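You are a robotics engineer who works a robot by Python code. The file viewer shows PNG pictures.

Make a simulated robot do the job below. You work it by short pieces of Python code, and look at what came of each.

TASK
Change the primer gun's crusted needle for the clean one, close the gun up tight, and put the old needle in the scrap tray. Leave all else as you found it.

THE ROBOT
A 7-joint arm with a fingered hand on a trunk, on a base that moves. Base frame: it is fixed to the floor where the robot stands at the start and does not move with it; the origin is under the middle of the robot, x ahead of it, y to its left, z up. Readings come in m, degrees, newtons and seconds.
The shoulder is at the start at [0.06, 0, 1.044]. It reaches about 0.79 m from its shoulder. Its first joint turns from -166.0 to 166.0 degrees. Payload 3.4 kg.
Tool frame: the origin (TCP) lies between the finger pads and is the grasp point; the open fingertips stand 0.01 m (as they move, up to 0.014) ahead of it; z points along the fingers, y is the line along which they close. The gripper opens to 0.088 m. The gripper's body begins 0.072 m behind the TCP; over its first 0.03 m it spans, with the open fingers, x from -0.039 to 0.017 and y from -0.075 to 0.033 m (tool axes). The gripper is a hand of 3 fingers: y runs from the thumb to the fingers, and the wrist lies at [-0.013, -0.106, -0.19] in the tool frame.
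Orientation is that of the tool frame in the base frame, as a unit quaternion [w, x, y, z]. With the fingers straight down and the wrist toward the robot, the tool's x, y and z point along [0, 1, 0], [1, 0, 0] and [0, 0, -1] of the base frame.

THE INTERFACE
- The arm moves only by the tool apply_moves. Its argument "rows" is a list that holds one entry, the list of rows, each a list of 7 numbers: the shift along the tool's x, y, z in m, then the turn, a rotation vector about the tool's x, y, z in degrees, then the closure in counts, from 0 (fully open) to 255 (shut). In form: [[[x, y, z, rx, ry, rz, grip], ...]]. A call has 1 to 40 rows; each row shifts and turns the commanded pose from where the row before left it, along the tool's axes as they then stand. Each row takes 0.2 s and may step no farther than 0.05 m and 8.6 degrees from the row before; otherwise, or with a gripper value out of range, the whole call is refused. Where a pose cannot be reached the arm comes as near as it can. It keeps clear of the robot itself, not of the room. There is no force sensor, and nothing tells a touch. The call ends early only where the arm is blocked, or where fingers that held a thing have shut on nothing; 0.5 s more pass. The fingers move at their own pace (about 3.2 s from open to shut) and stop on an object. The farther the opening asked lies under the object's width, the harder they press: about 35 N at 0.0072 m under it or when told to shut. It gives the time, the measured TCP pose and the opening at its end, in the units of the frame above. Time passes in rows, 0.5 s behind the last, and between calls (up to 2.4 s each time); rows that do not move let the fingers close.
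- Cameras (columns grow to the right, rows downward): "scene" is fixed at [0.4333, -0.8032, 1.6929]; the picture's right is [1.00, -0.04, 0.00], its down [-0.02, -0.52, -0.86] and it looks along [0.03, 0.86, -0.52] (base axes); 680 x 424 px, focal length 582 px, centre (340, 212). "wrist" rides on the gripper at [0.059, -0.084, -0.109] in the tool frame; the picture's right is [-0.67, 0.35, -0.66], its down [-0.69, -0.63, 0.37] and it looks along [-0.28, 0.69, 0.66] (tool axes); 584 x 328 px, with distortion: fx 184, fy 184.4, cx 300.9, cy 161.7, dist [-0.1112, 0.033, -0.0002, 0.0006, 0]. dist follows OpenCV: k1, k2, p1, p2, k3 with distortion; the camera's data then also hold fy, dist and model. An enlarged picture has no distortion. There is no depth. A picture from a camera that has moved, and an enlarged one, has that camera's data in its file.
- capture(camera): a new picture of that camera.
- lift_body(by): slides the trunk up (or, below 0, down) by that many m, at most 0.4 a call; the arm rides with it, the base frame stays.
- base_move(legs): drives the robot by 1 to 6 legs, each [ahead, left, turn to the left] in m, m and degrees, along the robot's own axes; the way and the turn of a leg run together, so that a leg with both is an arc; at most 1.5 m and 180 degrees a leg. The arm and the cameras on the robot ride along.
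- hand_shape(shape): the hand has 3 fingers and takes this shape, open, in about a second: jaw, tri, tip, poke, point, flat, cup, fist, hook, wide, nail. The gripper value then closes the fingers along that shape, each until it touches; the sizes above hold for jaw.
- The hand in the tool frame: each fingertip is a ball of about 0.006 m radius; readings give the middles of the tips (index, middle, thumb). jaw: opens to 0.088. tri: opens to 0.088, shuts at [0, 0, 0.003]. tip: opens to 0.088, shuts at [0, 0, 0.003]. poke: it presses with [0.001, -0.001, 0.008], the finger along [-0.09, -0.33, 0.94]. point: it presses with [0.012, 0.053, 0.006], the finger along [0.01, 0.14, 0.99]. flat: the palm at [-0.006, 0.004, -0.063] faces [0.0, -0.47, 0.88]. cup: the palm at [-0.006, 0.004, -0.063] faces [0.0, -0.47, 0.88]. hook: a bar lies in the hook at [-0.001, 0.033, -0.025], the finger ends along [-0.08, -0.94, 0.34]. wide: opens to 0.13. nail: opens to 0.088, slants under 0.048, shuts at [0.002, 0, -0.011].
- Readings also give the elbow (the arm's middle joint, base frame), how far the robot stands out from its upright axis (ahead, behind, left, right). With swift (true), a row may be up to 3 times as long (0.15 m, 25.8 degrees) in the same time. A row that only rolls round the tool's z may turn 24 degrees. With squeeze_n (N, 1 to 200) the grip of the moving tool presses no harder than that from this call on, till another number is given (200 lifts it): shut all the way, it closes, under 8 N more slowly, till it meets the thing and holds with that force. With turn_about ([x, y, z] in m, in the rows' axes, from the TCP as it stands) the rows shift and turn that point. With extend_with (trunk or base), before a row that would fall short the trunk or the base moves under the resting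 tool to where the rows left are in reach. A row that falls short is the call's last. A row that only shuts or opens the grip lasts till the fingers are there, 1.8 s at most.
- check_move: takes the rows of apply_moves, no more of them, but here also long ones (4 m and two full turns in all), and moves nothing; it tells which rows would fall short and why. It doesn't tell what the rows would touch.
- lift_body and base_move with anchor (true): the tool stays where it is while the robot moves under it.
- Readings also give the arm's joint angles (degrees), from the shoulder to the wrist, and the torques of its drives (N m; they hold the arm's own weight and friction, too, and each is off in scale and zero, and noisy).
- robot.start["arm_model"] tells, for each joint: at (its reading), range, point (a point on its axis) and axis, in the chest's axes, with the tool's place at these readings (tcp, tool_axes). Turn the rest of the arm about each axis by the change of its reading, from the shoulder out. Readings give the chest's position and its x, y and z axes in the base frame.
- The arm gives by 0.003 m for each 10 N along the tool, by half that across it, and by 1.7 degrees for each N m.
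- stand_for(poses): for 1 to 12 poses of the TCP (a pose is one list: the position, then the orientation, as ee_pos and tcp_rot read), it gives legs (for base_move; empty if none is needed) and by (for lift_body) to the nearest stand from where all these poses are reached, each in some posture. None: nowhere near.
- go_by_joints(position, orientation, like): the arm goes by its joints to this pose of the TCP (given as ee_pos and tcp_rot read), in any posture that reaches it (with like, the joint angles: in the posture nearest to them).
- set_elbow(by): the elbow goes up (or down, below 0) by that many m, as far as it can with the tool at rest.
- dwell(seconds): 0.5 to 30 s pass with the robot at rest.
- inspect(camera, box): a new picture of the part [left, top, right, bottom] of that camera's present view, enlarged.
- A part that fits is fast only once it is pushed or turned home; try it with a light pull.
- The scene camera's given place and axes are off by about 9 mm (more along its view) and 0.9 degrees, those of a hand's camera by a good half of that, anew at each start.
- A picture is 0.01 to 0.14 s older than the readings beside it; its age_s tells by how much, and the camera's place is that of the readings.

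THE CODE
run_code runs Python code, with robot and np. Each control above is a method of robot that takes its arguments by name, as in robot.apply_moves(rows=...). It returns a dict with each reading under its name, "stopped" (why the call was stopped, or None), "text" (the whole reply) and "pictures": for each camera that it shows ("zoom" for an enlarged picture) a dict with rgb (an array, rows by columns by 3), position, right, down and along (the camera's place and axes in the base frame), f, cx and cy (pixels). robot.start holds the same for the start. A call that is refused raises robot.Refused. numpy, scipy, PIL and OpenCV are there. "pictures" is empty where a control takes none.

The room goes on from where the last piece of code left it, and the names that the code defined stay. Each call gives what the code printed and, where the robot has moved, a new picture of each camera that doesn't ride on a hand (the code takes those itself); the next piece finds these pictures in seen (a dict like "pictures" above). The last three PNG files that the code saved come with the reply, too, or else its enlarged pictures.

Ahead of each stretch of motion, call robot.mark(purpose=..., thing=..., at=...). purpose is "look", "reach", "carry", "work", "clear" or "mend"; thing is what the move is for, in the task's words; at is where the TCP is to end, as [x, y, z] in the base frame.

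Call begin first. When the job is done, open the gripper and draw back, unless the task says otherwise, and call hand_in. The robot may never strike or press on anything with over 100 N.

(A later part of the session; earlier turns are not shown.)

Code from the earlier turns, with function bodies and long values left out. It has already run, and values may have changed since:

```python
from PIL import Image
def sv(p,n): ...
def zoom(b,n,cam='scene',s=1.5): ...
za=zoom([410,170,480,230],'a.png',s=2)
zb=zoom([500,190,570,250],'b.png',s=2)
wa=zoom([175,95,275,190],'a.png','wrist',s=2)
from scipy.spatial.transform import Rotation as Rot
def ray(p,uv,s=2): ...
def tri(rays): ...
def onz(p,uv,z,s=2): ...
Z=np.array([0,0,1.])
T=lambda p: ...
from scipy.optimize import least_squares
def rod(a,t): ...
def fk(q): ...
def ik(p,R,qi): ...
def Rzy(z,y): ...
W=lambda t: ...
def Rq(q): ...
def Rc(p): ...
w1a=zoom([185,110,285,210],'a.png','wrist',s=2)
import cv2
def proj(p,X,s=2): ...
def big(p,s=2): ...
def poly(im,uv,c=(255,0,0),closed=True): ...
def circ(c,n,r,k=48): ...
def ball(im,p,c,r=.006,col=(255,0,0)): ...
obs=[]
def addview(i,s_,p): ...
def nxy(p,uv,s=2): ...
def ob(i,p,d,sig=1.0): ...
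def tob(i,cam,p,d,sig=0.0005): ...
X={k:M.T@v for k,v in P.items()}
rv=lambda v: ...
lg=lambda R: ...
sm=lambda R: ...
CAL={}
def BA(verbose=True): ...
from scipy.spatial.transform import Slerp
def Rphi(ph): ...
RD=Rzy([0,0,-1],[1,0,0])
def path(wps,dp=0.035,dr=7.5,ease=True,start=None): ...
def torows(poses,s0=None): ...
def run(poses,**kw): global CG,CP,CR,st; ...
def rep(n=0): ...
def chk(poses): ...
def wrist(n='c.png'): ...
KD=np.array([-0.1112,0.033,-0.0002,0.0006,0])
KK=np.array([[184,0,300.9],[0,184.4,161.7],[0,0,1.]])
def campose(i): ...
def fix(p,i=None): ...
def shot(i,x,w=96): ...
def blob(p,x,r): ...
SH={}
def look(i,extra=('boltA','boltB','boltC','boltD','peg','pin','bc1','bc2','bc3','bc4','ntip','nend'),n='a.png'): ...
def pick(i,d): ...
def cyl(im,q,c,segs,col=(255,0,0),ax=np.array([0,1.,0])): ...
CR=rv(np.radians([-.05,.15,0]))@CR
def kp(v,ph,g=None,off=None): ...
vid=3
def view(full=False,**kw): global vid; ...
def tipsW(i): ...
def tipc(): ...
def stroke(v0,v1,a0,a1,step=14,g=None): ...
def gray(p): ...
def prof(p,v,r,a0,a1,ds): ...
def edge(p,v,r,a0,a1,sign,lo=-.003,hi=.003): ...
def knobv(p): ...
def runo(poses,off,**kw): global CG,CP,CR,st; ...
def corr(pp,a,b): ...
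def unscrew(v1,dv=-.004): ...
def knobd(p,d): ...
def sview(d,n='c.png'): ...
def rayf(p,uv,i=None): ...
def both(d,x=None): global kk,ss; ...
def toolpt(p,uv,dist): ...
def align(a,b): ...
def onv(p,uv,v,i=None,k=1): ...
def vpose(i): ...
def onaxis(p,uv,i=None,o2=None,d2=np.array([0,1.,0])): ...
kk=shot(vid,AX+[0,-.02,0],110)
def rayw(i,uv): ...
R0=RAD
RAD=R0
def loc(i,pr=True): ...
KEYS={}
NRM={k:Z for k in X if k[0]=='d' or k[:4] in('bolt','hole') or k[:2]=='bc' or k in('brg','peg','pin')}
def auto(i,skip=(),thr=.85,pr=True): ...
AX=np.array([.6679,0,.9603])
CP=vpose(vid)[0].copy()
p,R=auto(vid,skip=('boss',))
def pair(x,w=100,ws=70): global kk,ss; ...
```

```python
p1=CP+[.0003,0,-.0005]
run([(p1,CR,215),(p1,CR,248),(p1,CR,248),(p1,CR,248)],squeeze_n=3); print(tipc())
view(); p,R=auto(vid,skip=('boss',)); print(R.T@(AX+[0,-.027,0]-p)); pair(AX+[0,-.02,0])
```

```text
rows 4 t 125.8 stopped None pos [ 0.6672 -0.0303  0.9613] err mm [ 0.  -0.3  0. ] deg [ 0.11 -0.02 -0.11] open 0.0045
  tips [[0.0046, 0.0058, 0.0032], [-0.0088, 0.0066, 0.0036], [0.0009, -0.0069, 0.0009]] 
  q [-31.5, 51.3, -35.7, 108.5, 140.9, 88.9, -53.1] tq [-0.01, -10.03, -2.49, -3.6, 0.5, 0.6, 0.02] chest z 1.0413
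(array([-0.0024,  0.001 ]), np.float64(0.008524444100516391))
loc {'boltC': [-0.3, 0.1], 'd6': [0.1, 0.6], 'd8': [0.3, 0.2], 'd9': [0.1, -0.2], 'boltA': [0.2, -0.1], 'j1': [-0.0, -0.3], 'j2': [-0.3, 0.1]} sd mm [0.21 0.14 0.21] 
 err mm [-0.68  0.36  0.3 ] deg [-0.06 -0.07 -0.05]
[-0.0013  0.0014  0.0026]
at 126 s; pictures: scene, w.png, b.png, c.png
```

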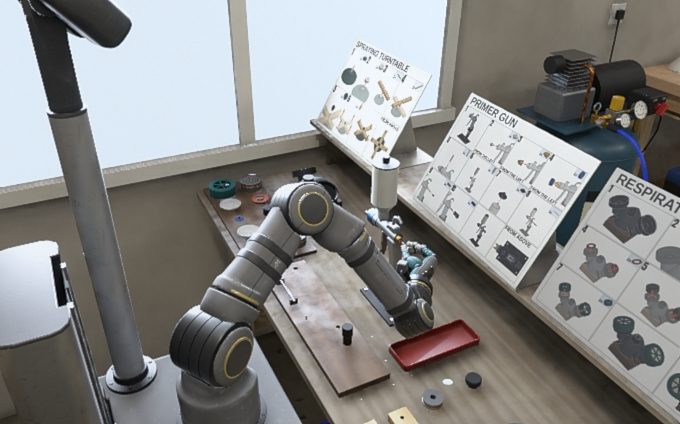

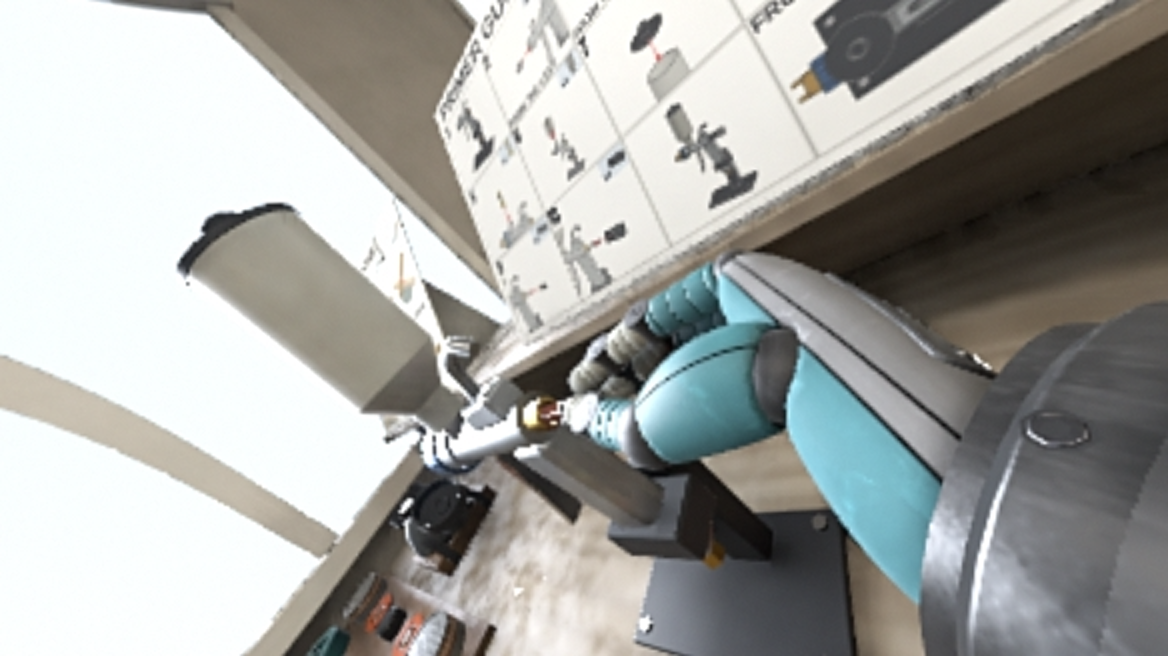

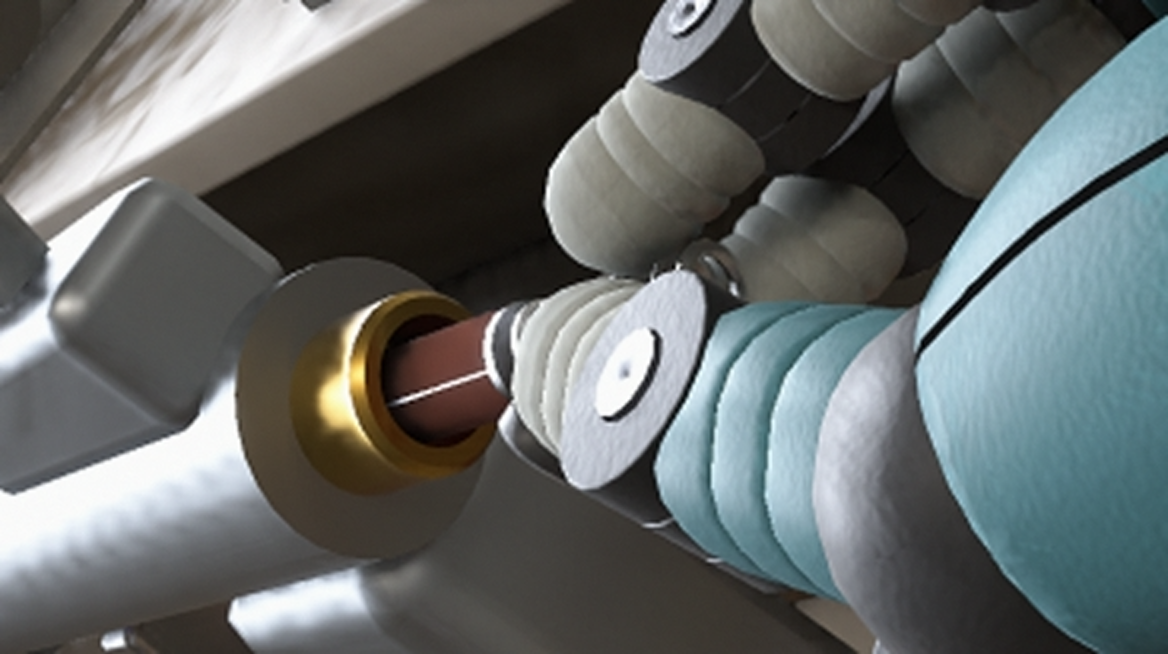

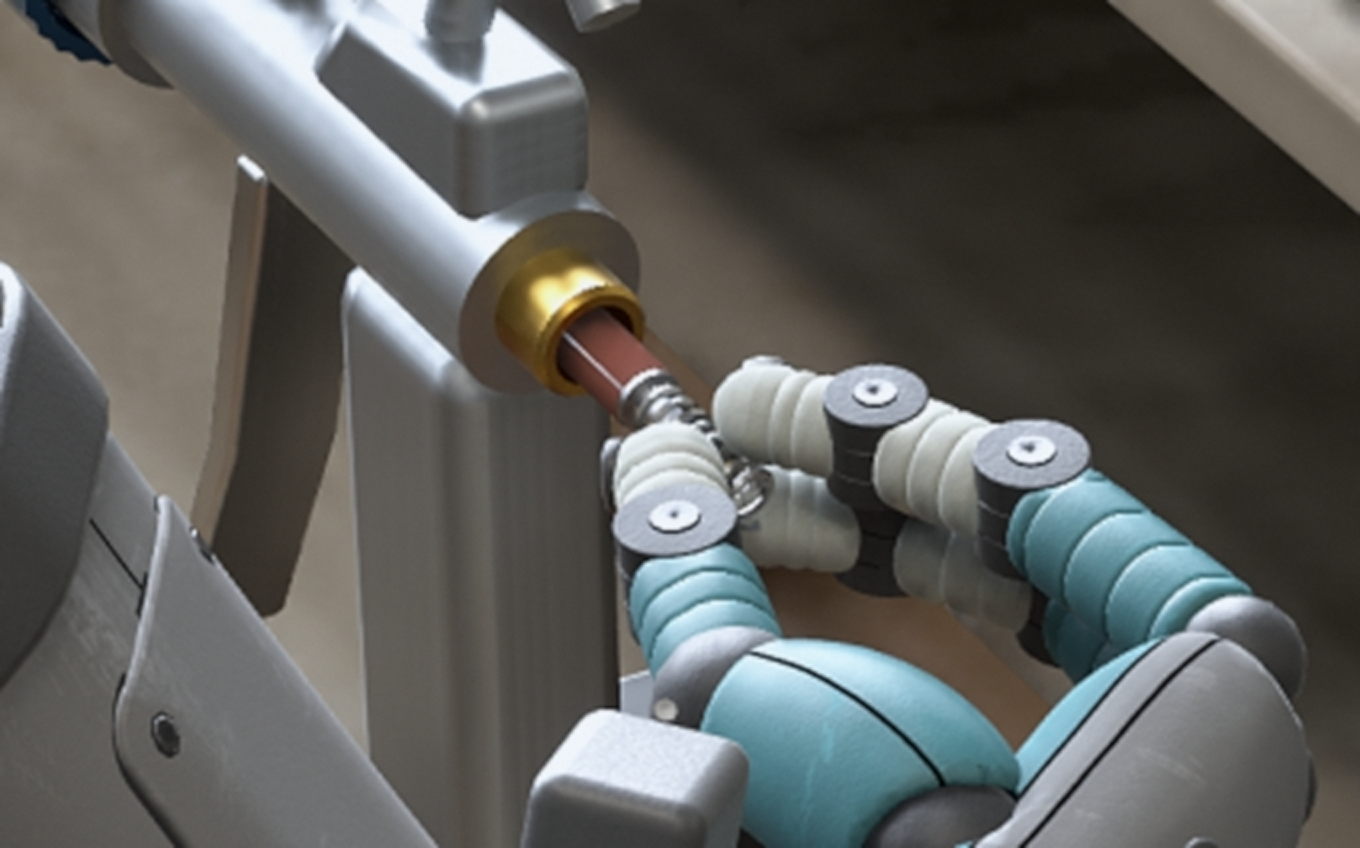

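```python
robot.mark(purpose='work',thing="needle's spring (draw off)",at=W(CP+[0,-.025,0]).tolist())
run(path([(CP+[0,-.008,0],None,None)],dp=.002)); print(tipc())
view(); p,R=auto(vid,skip=('boss',)); pair(AX+[0,-.02,0])
```

```text
rows 4 t 127.1 stopped None pos [ 0.6665 -0.0389  0.9612] err mm [-0.7 -0.9 -0.1] deg [ 0.11 -0.02 -0.11] open 0.0044
  tips [[0.0046, 0.0058, 0.0032], [-0.0088, 0.0066, 0.0036], [0.0009, -0.0069, 0.0009]] 
  q [-30.5, 51.5, -36.1, 108.4, 140.1, 89.8, -53.0] tq [0.38, -9.77, -2.5, -3.89, 0.43, 0.65, 0.06] chest z 1.0413
(array([-0.0024,  0.001 ]), np.float64(0.008524444100516391))
loc {'boltC': [-0.2, 0.1], 'd6': [0.1, 0.0], 'd8': [0.2, 0.9], 'd9': [0.3, -0.4], 'boltA': [0.1, -0.3], 'j1': [-0.5, -0.3], 'j2': [0.2, 0.2]} sd mm [0.22 0.14 0.21] 
 err mm [-0.69 -0.04 -0.05] deg [-0.05 -0.1  -0.04]
at 127 s; pictures: scene, w.png, b.png, c.png
```

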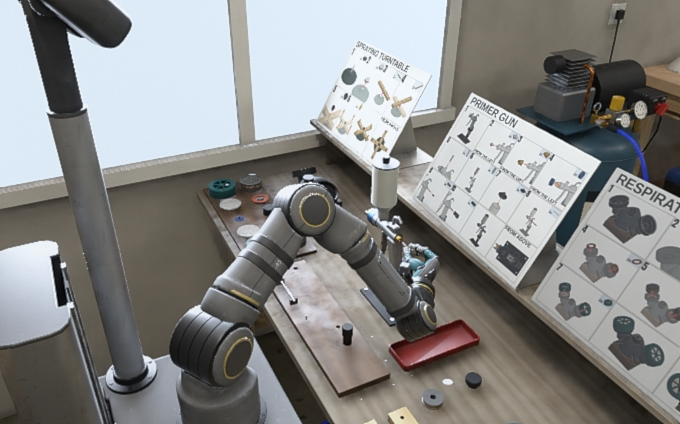

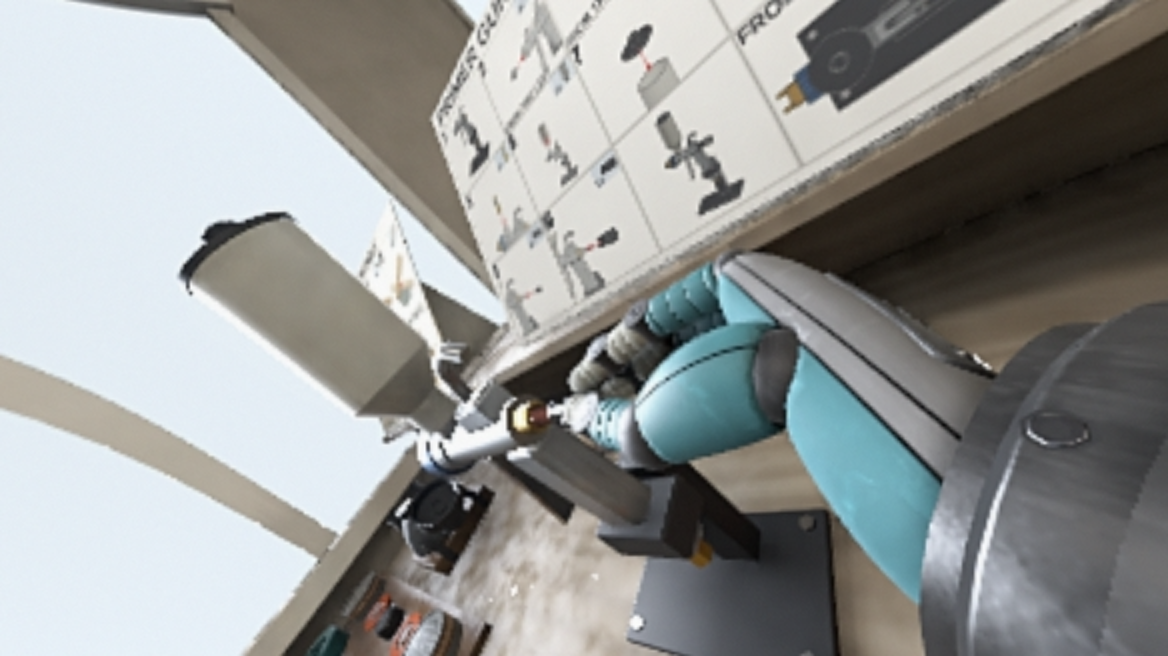

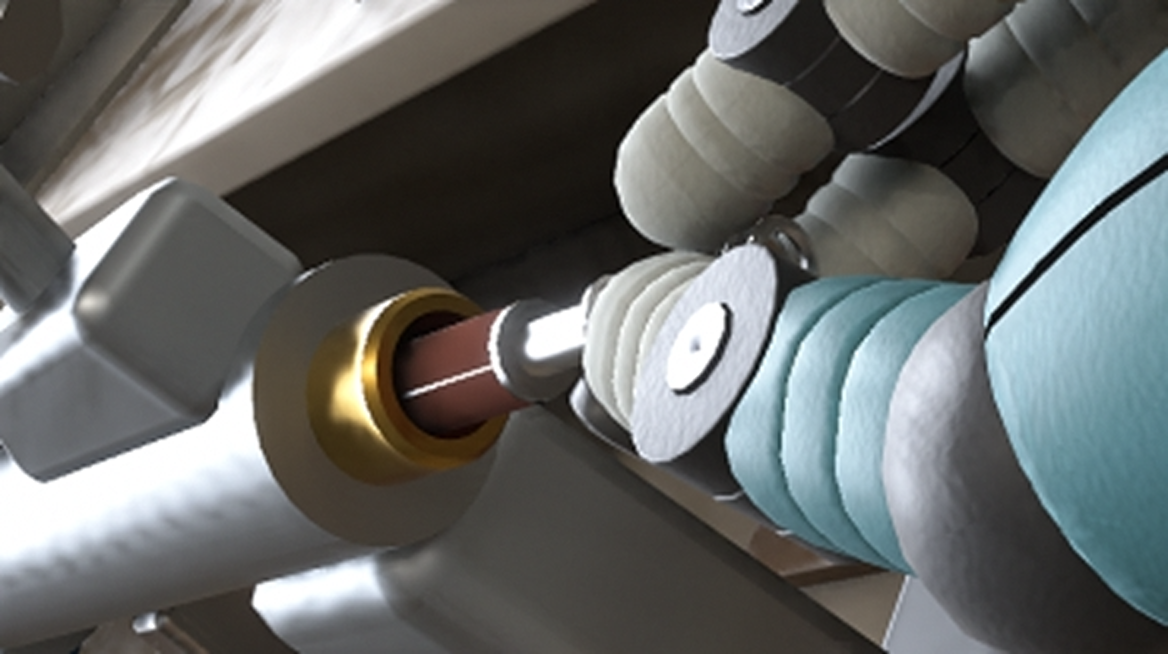

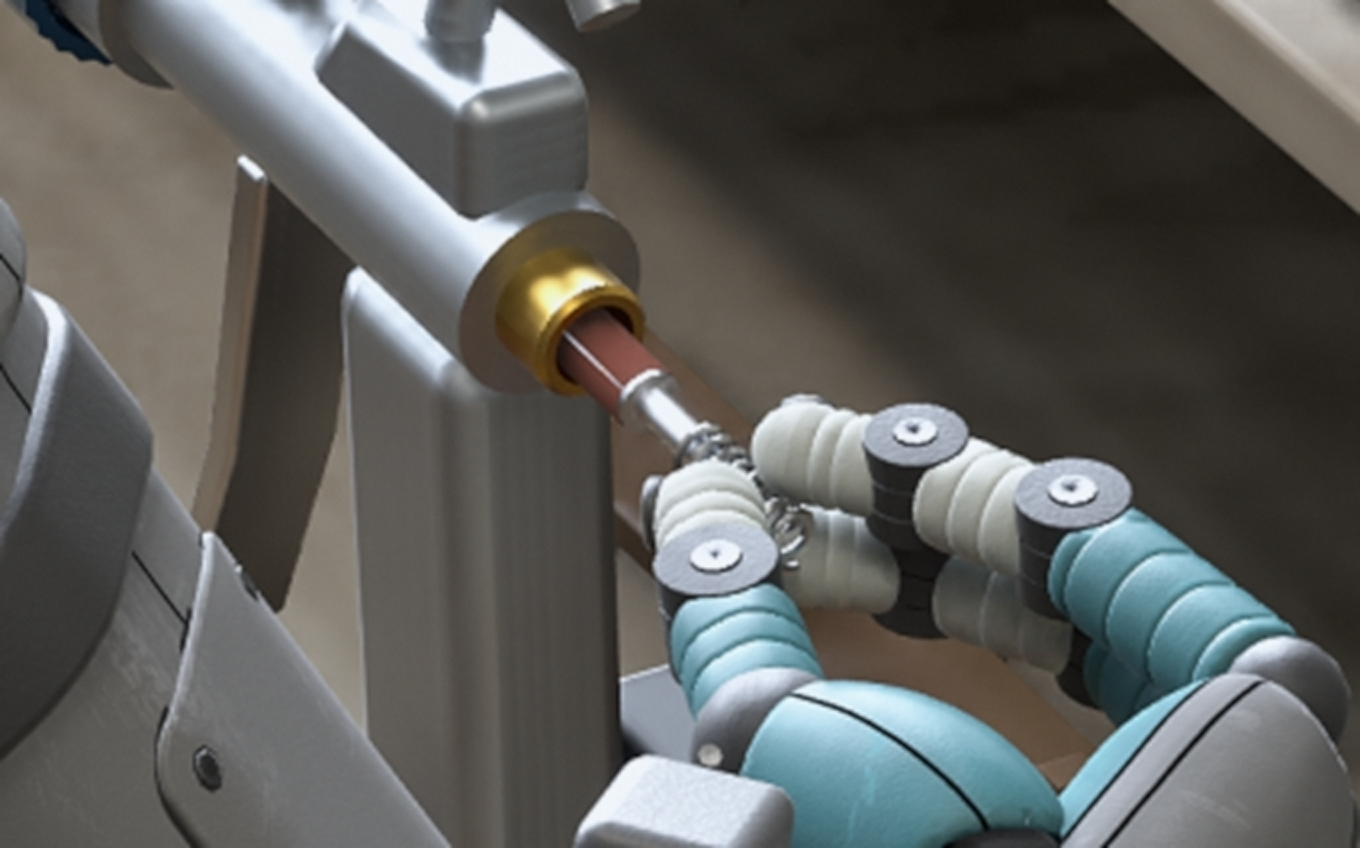

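```python
run(path([(CP+[0,-.018,0],None,None)],dp=.004)); print(tipc())
view(); p,R=auto(vid,skip=('boss',)); pair(AX+[0,-.03,0]); ksp=kk; ssp=ss
```

```text
rows 5 t 128.8 stopped None pos [ 0.6673 -0.056   0.961 ] err mm [ 0.1  0.  -0.3] deg [ 0.11 -0.02 -0.11] open 0.0029
  tips [[0.0046, 0.0058, 0.0032], [-0.0088, 0.0066, 0.0036], [-0.0003, -0.0067, 0.0024]] 
  q [-28.4, 52.0, -36.8, 108.2, 138.4, 91.7, -52.5] tq [-0.11, -10.28, -2.42, -3.36, 0.51, 0.61, 0.0] chest z 1.0413
(array([-0.0024,  0.0013]), np.float64(0.008297692190891843))
loc {'boltC': [0.2, -0.2], 'd6': [0.3, 0.1], 'd8': [-0.1, 0.5], 'd9': [0.7, 0.3], 'boltA': [0.2, -0.9], 'hook': [-1.5, -0.1], 'j1': [0.0, -0.1], 'j2': [0.6, 0.6]} sd mm [0.13 0.15 0.13] 
 err mm [-0.51  0.32  0.04] deg [-0.08 -0.09 -0.08]
at 129 s; pictures: scene, w.png, b.png, c.png
```

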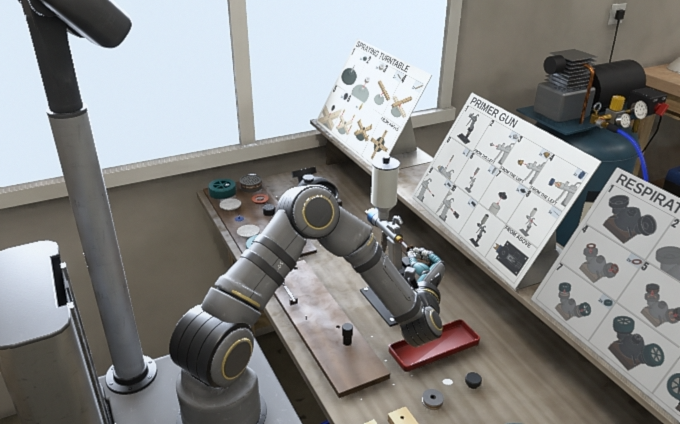

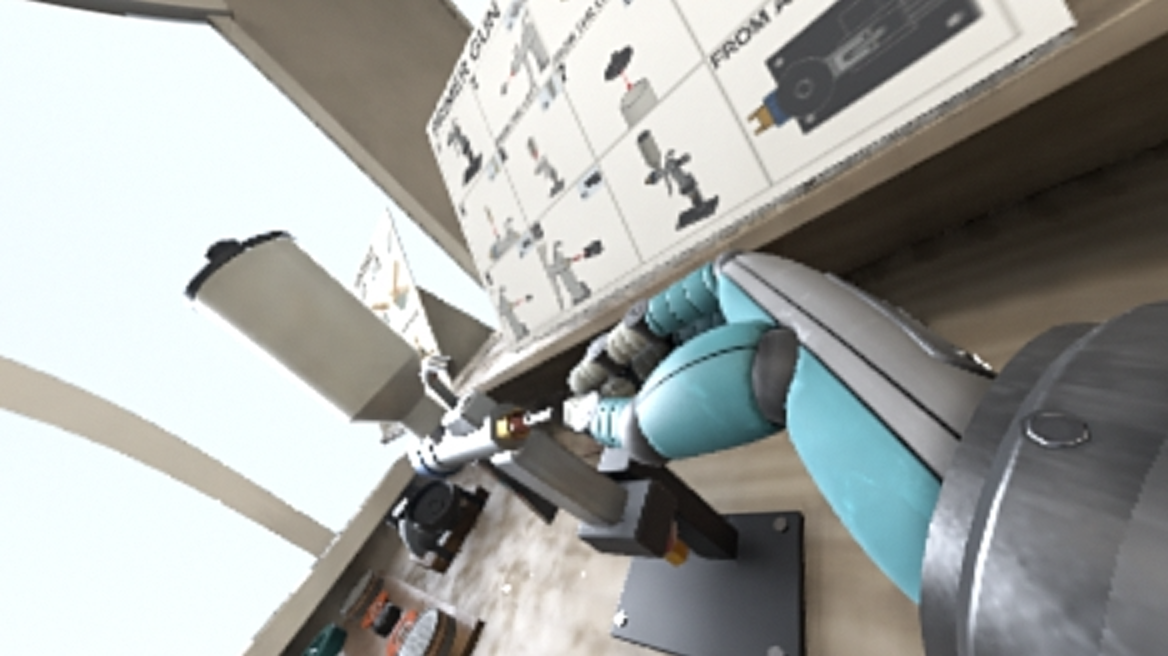

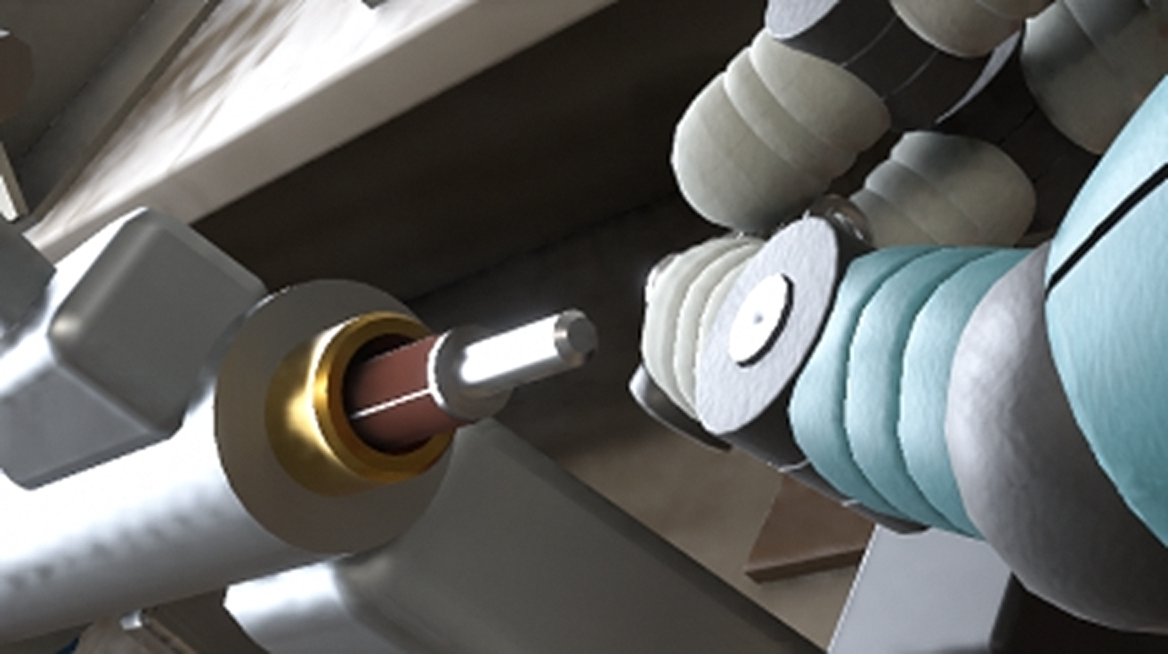

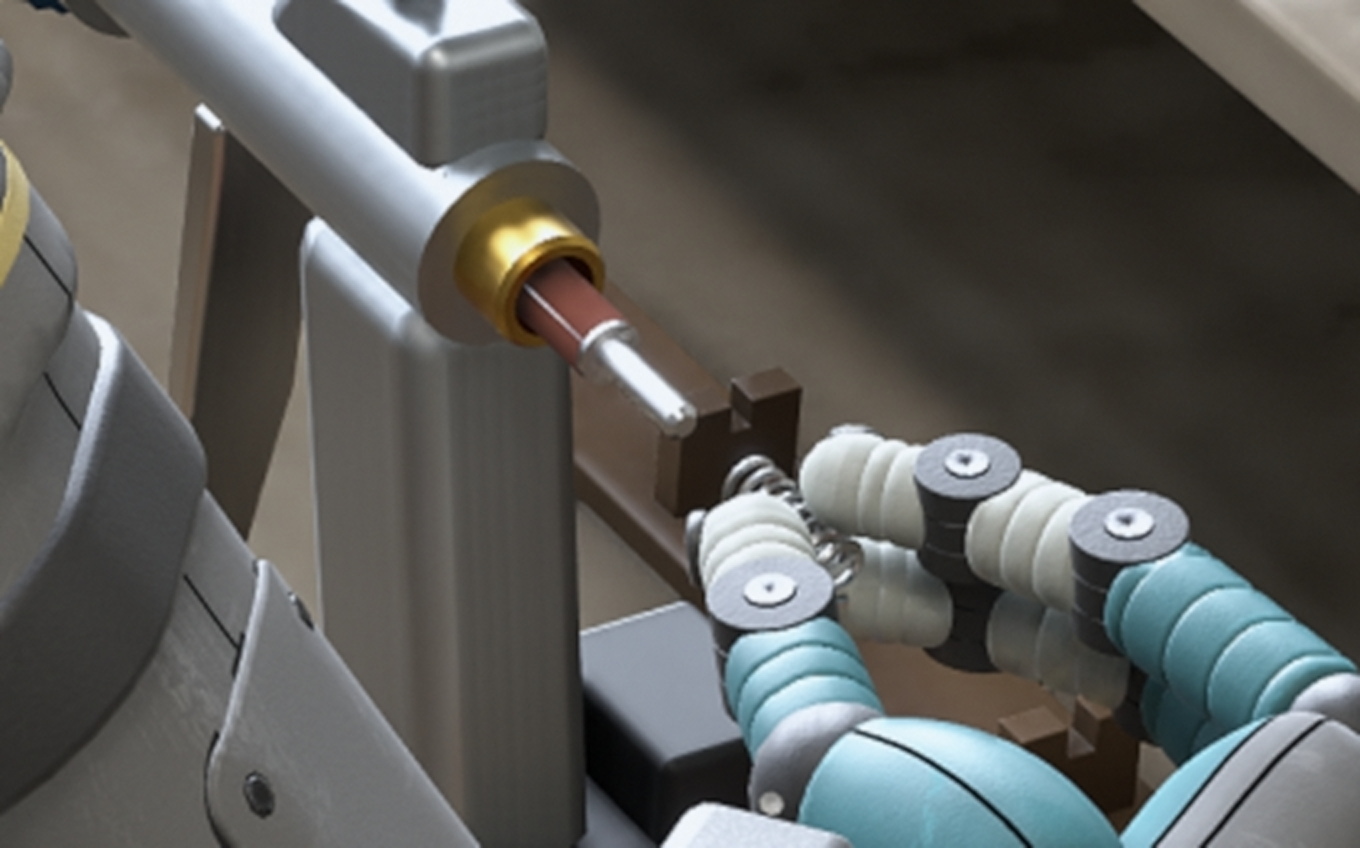

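```python
vsp=vid
print('tail',onaxis(ksp,(582,338)),onaxis(ssp,(682,421)),'collar',onaxis(ksp,(475,372)))
Sf=np.array([-.0015,.0014,.0165]); tp=X['pin']+[0,0,.007]-RD@Sf
robot.mark(purpose='carry',thing="needle's spring (to its pin)",at=W(tp-[0,0,.018]).tolist())
pp=path([([.62,-.06,.955],Slerp([0,1],Rot.from_matrix([CR,RD]))(.2).as_matrix(),None),([.52,.005,.91],Slerp([0,1],Rot.from_matrix([CR,RD]))(.75).as_matrix(),None),(tp+[0,0,.03],RD,None)],dp=.025,dr=6.5); pp+=path([(tp,RD,None)],dp=.008,start=pp[-1])
run(pp); print(tipc())
view(True); pair(X['pin']+[0,0,.012])
```

```text
tail (array([ 0.6677, -0.0275,  0.96  ]), np.float64(0.0006925539464495985)) (array([ 0.6678, -0.0271,  0.9602]), np.float64(0.00035715908887439695)) collar (array([ 0.6678, -0.0118,  0.9601]), np.float64(0.00043049000964865157))
rows 19 t 133.0 stopped None pos [0.4505 0.0486 0.8112] err mm [-1.4 -0.4  0.8] deg [-0.1  -0.06 -0.2 ] open 0.0032
  tips [[0.0046, 0.0058, 0.0032], [-0.0099, 0.0065, 0.0034], [-0.0004, -0.0062, 0.0023]] 
  q [-101.0, 34.5, -45.9, 129.4, 130.7, -12.1, -67.7] tq [-0.15, -6.55, -2.35, -3.61, -0.08, -0.1, 0.09] chest z 1.0434
(array([-0.0029,  0.0019]), np.float64(0.00843125093930359))
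at 133 s; pictures: scene, a.png, b.png, c.png
```

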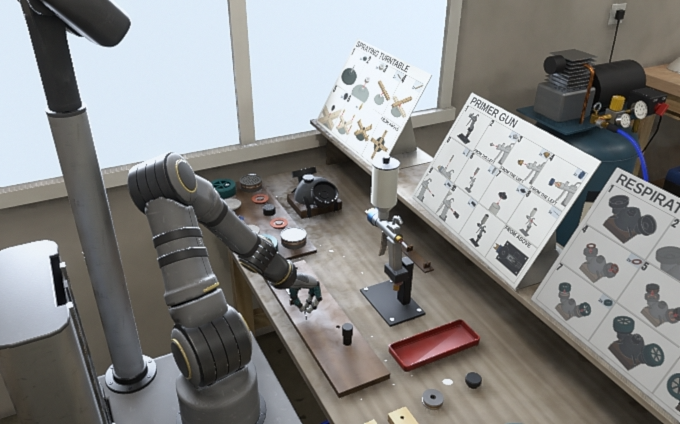

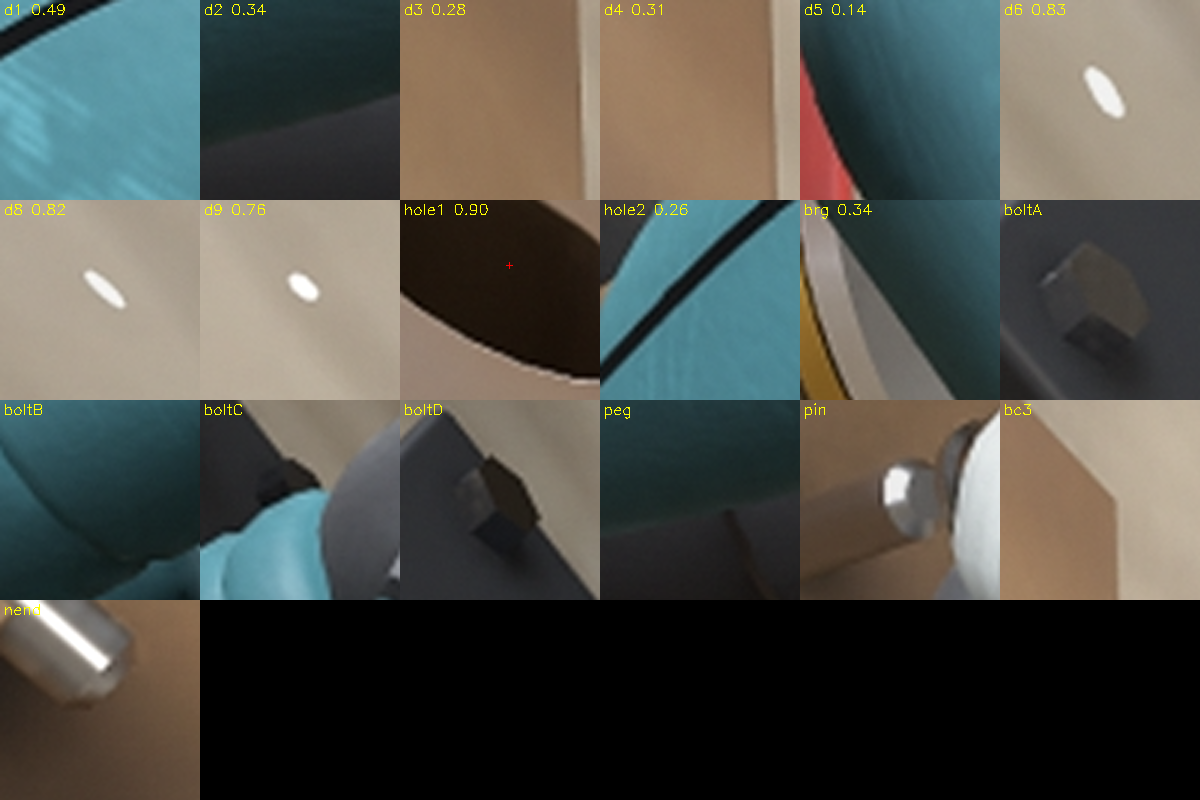

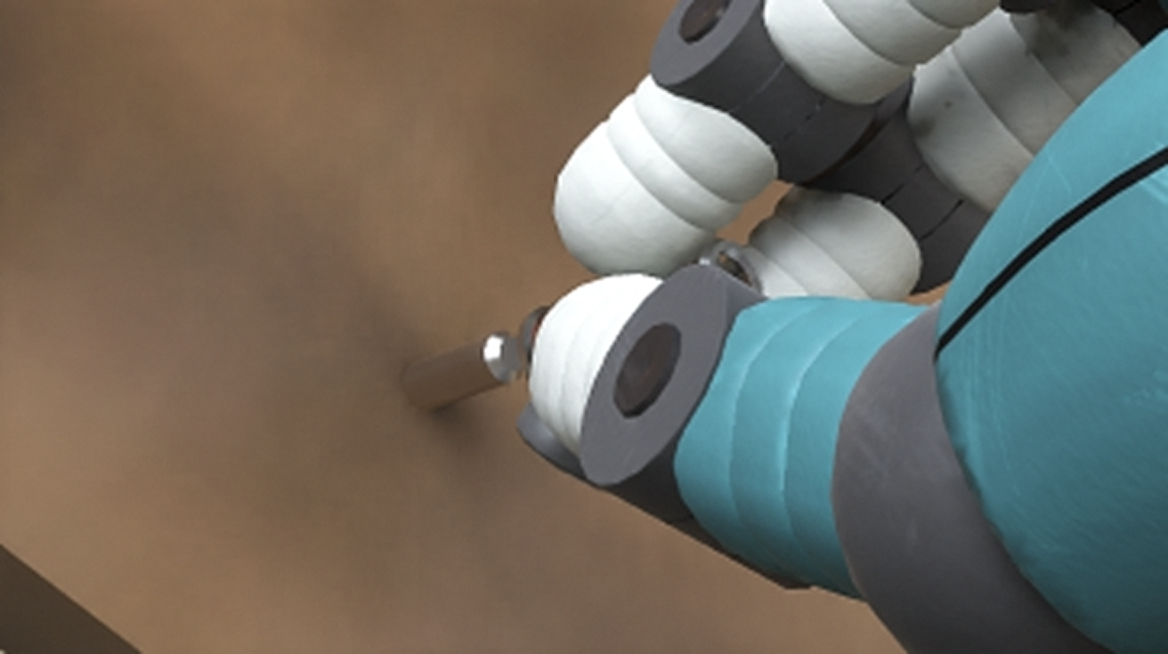

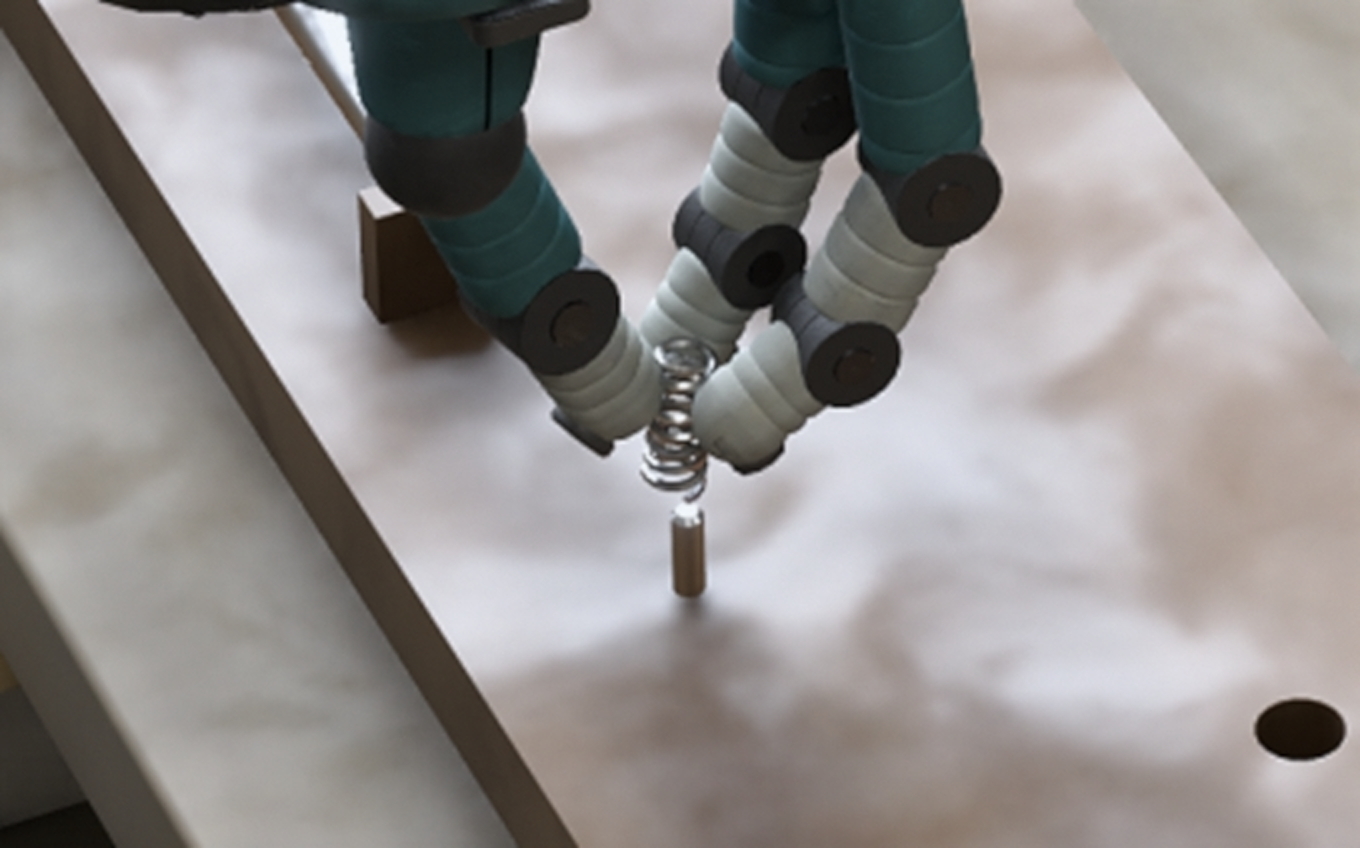

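```python
obs[:]=[o for o in obs if not(o[0]==vid and o[1]=='hole1')]
pick(vid,{'d6':(1105,92),'d8':(104,289),'d9':(303,287),'pin':(917,498),'bc3':(1116,500),'nend':(101,687),'boltA':(1104,290)}); p,R=loc(vid)
def addkeys(i):
    for (j,k),(p_,ci) in SH.items():
        if j==i and any(o[0]==i and o[1]==k for o in obs): KEYS.setdefault(k,[]).append(p_)
addkeys(vid)
m,r1=tri([rayf(ss,(673,476)),rayf(kk,(556,348))]); e,r2=tri([rayf(ss,(685,356)),rayf(kk,(728,289))]); pn,r3=tri([rayf(ss,(688,512)),rayf(kk,(507,356))])
print(m-pn,e-pn,pn-X['pin'],r1,r2,r3)
def show2(draw,x,half=110,n='a.png'):
    out=[]
    for p_ in (kk,ss):
        q=fix(p_); im=big(p_,6); draw(im,q); c=proj(q,x,6); out.append(cv2.getRectSubPix(im,(half*6,half*6),(float(round(c[0])+.5),float(round(c[1])+.5))))
    Image.fromarray(np.hstack(out)).save(n)
def tube(im,q,a,b,r,col=(255,0,0)):
    for c in (a,b): poly(im,proj(q,circ(c,b-a,r),6),col)
    n=np.cross(b-a,a-q['position']); n*=r/np.linalg.norm(n)
    for s in(1,-1): poly(im,proj(q,np.array([a+s*n,b+s*n]),6),col,False)
show2(lambda im,q:(tube(im,q,m,e,.0038),tube(im,q,pn,pn-[0,0,.0115],.002,(0,255,0))),m)
```

```text
loc {'d6': [-0.9, 0.1], 'd8': [-0.7, -0.3], 'd9': [0.1, 0.0], 'pin': [-2.0, -1.1], 'bc3': [-0.2, 0.7], 'nend': [1.7, 0.7], 'boltA': [1.6, 0.1]} sd mm [0.13 0.11 0.2 ] 
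 err mm [-1.46 -0.42  0.21] deg [-0.01 -0.1  -0.24]
[-0.0015 -0.0001  0.0067] [-0.0002 -0.0009  0.0251] [ 0.0001 -0.0004 -0.    ] [np.float64(0.00048137569646243485), np.float64(0.00048137569646252614)] [np.float64(6.804699044779133e-05), np.float64(6.804699044792186e-05)] [np.float64(9.049377786448606e-06), np.float64(9.049377786201339e-06)]
at 133 s; pictures: a.png
```

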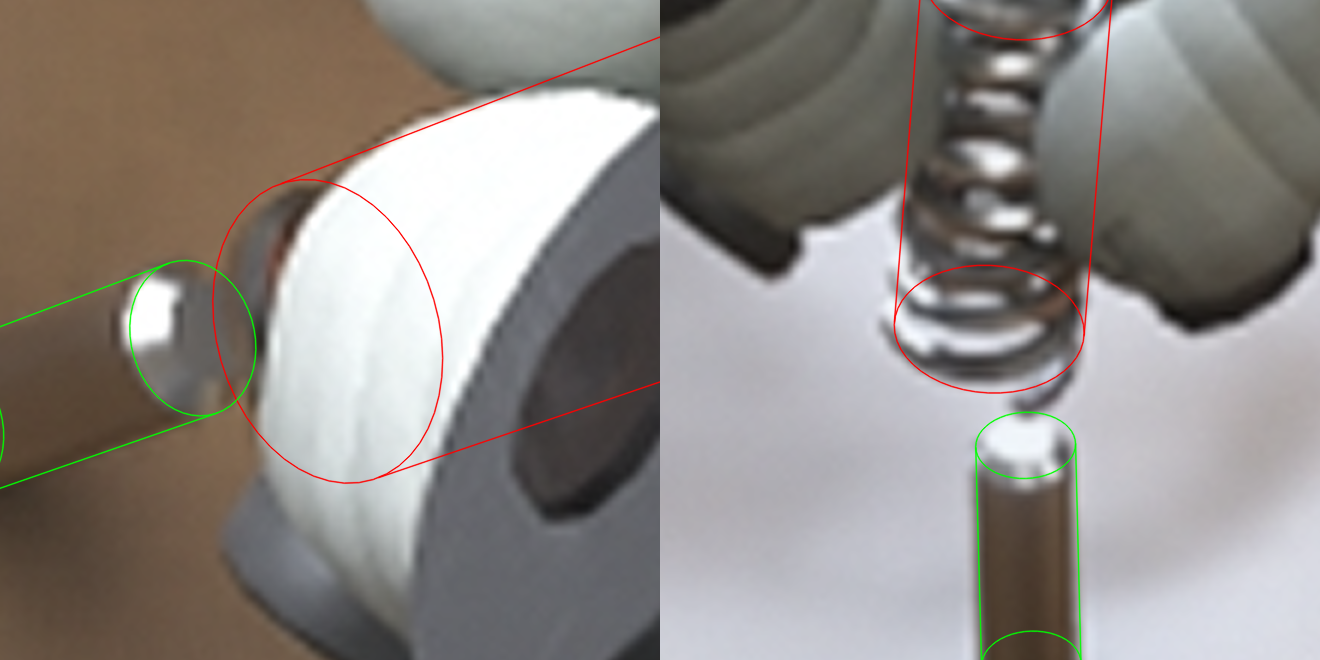

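```python
CP,CR=p.copy(),R.copy()
m=m+[-.0001,-.0002,0]
a=(m-e)/np.linalg.norm(m-e); Rb=rv(lg(align(a,-Z))*.85)
Sm=R.T@(m-p); Se=R.T@(e-p); print(Sm,Se)
R1=Rb@CR; p1=pn+[0,0,.003]-R1@Sm
run(path([(p1,R1,None)],dp=.002,dr=1.5))
view(); p,R=auto(vid); pair(X['pin']+[0,0,.012]); m=p+R@Sm; e=p+R@Se; print(m-pn,e-pn)
show2(lambda im,q:(tube(im,q,m,e,.004),tube(im,q,pn,pn-[0,0,.0115],.002,(0,255,0))),m)
```

```text
[-0.0017  0.0014  0.017 ] [-0.0023  0.0028 -0.0013]
rows 3 t 134.1 stopped None pos [0.4505 0.0487 0.8074] err mm [-0.5 -0.7  0.7] deg [0.1  0.01 0.39] open 0.0032
  tips [[0.0046, 0.0058, 0.0032], [-0.0099, 0.0065, 0.0034], [-0.0004, -0.0062, 0.0023]] 
  q [-106.9, 39.8, -49.5, 129.3, 129.5, -11.7, -62.5] tq [-0.45, -6.49, -2.9, -2.73, -0.1, -0.19, 0.05] chest z 1.0434
loc {'brg': [0.2, 1.4], 'pin': [2.3, 0.4], 'bc3': [-2.6, 0.1], 'd6': [-1.1, -1.2], 'd8': [-0.2, 0.2], 'd9': [0.3, 0.8], 'boltA': [-0.7, -1.4]} sd mm [0.12 0.16 0.26] 
 err mm [ 0.   -1.31  0.65] deg [0.2  0.25 0.41]
[-0.0001 -0.0012  0.0036] [ 0.0002 -0.0014  0.0221]
at 134 s; pictures: scene, b.png, c.png, a.png
```

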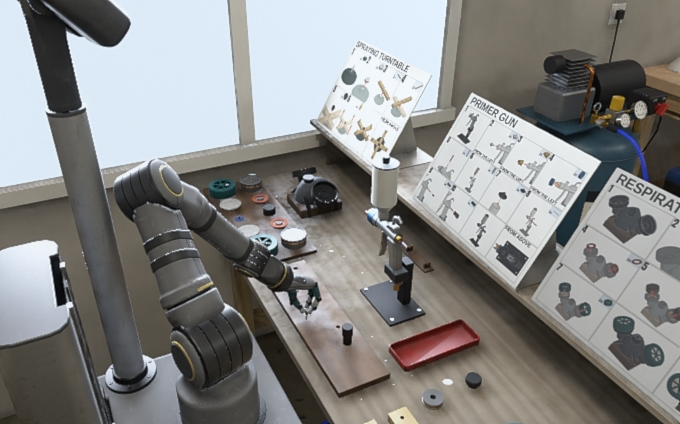

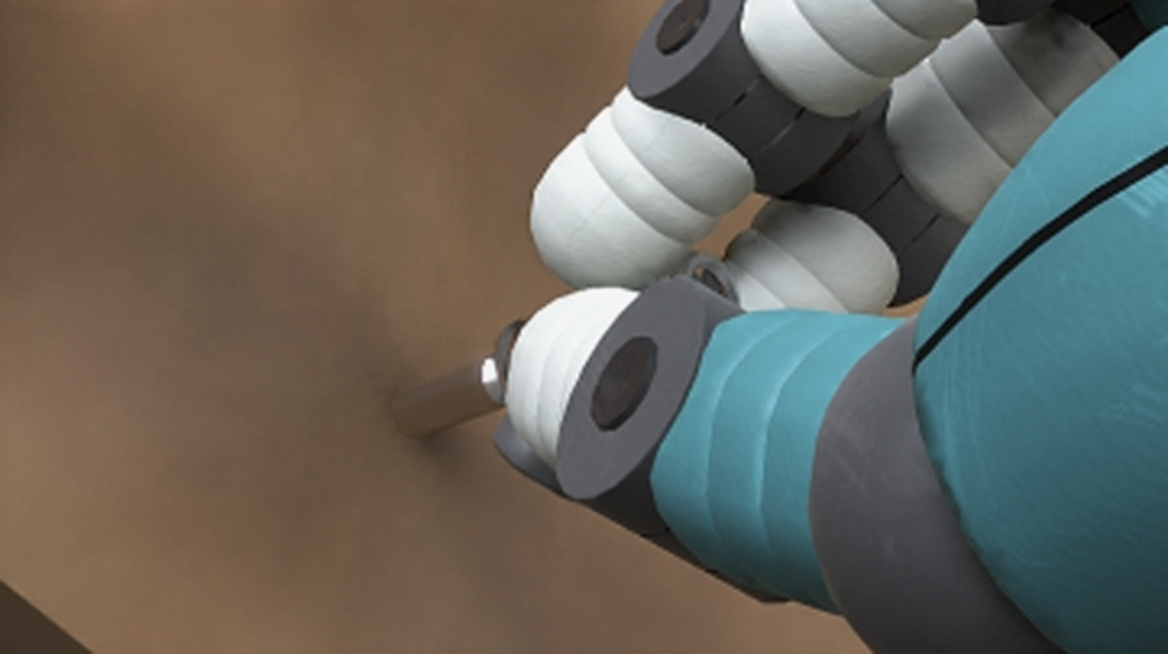

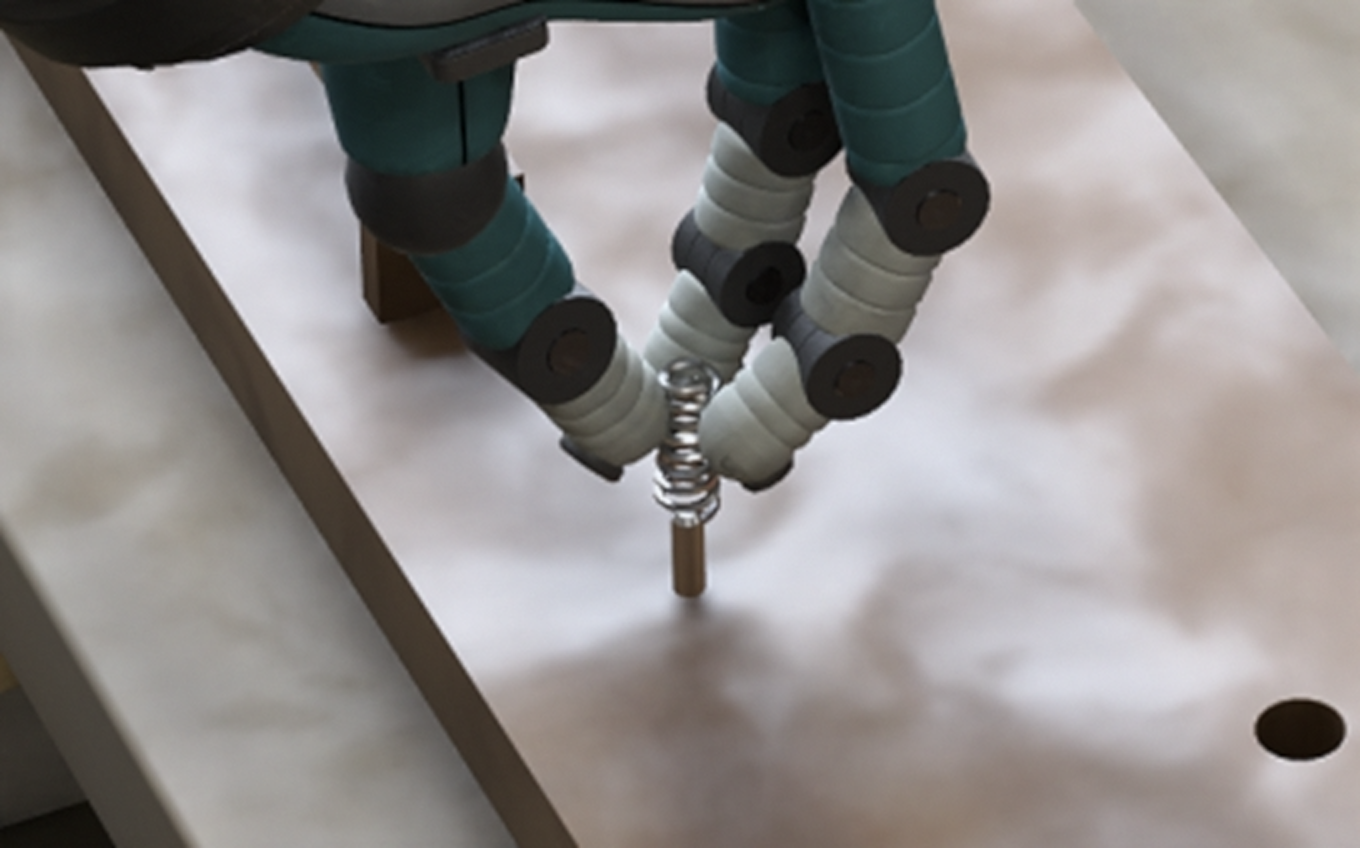

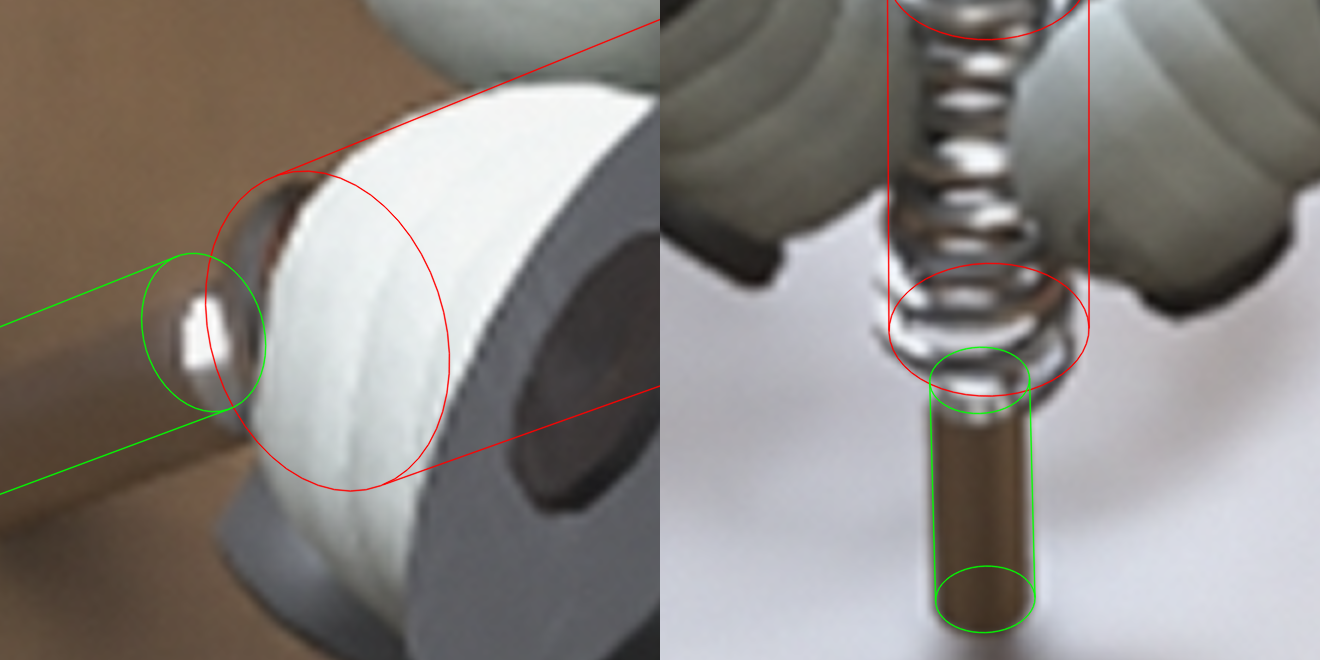

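```python
obs[:]=[o for o in obs if not(o[0]==vid and o[1] in('pin','brg'))]
print(proj(fix(kk),pn))
X['pin']=pn.copy(); ob(vid,kk,{'pin':(504,380)}); p,R=loc(vid); m=p+R@Sm; e=p+R@Se; print(m-pn,e-pn)
show2(lambda im,q:(tube(im,q,m,e,.004),tube(im,q,pn,pn-[0,0,.0115],.002,(0,255,0))),m)
```

```text
[488.5452 369.8747]
loc {'bc3': [-0.6, 0.5], 'd6': [-0.4, -0.1], 'd8': [-0.4, -0.3], 'd9': [0.1, 0.5], 'boltA': [1.1, 0.5], 'pin': [-0.0, -0.4]} sd mm [0.14 0.15 0.2 ] 
 err mm [ 0.25 -0.19 -0.22] deg [0.1  0.05 0.24]
[ 0.0002 -0.0002  0.0028] [ 0.0005 -0.0003  0.0212]
at 134 s; pictures: a.png
```

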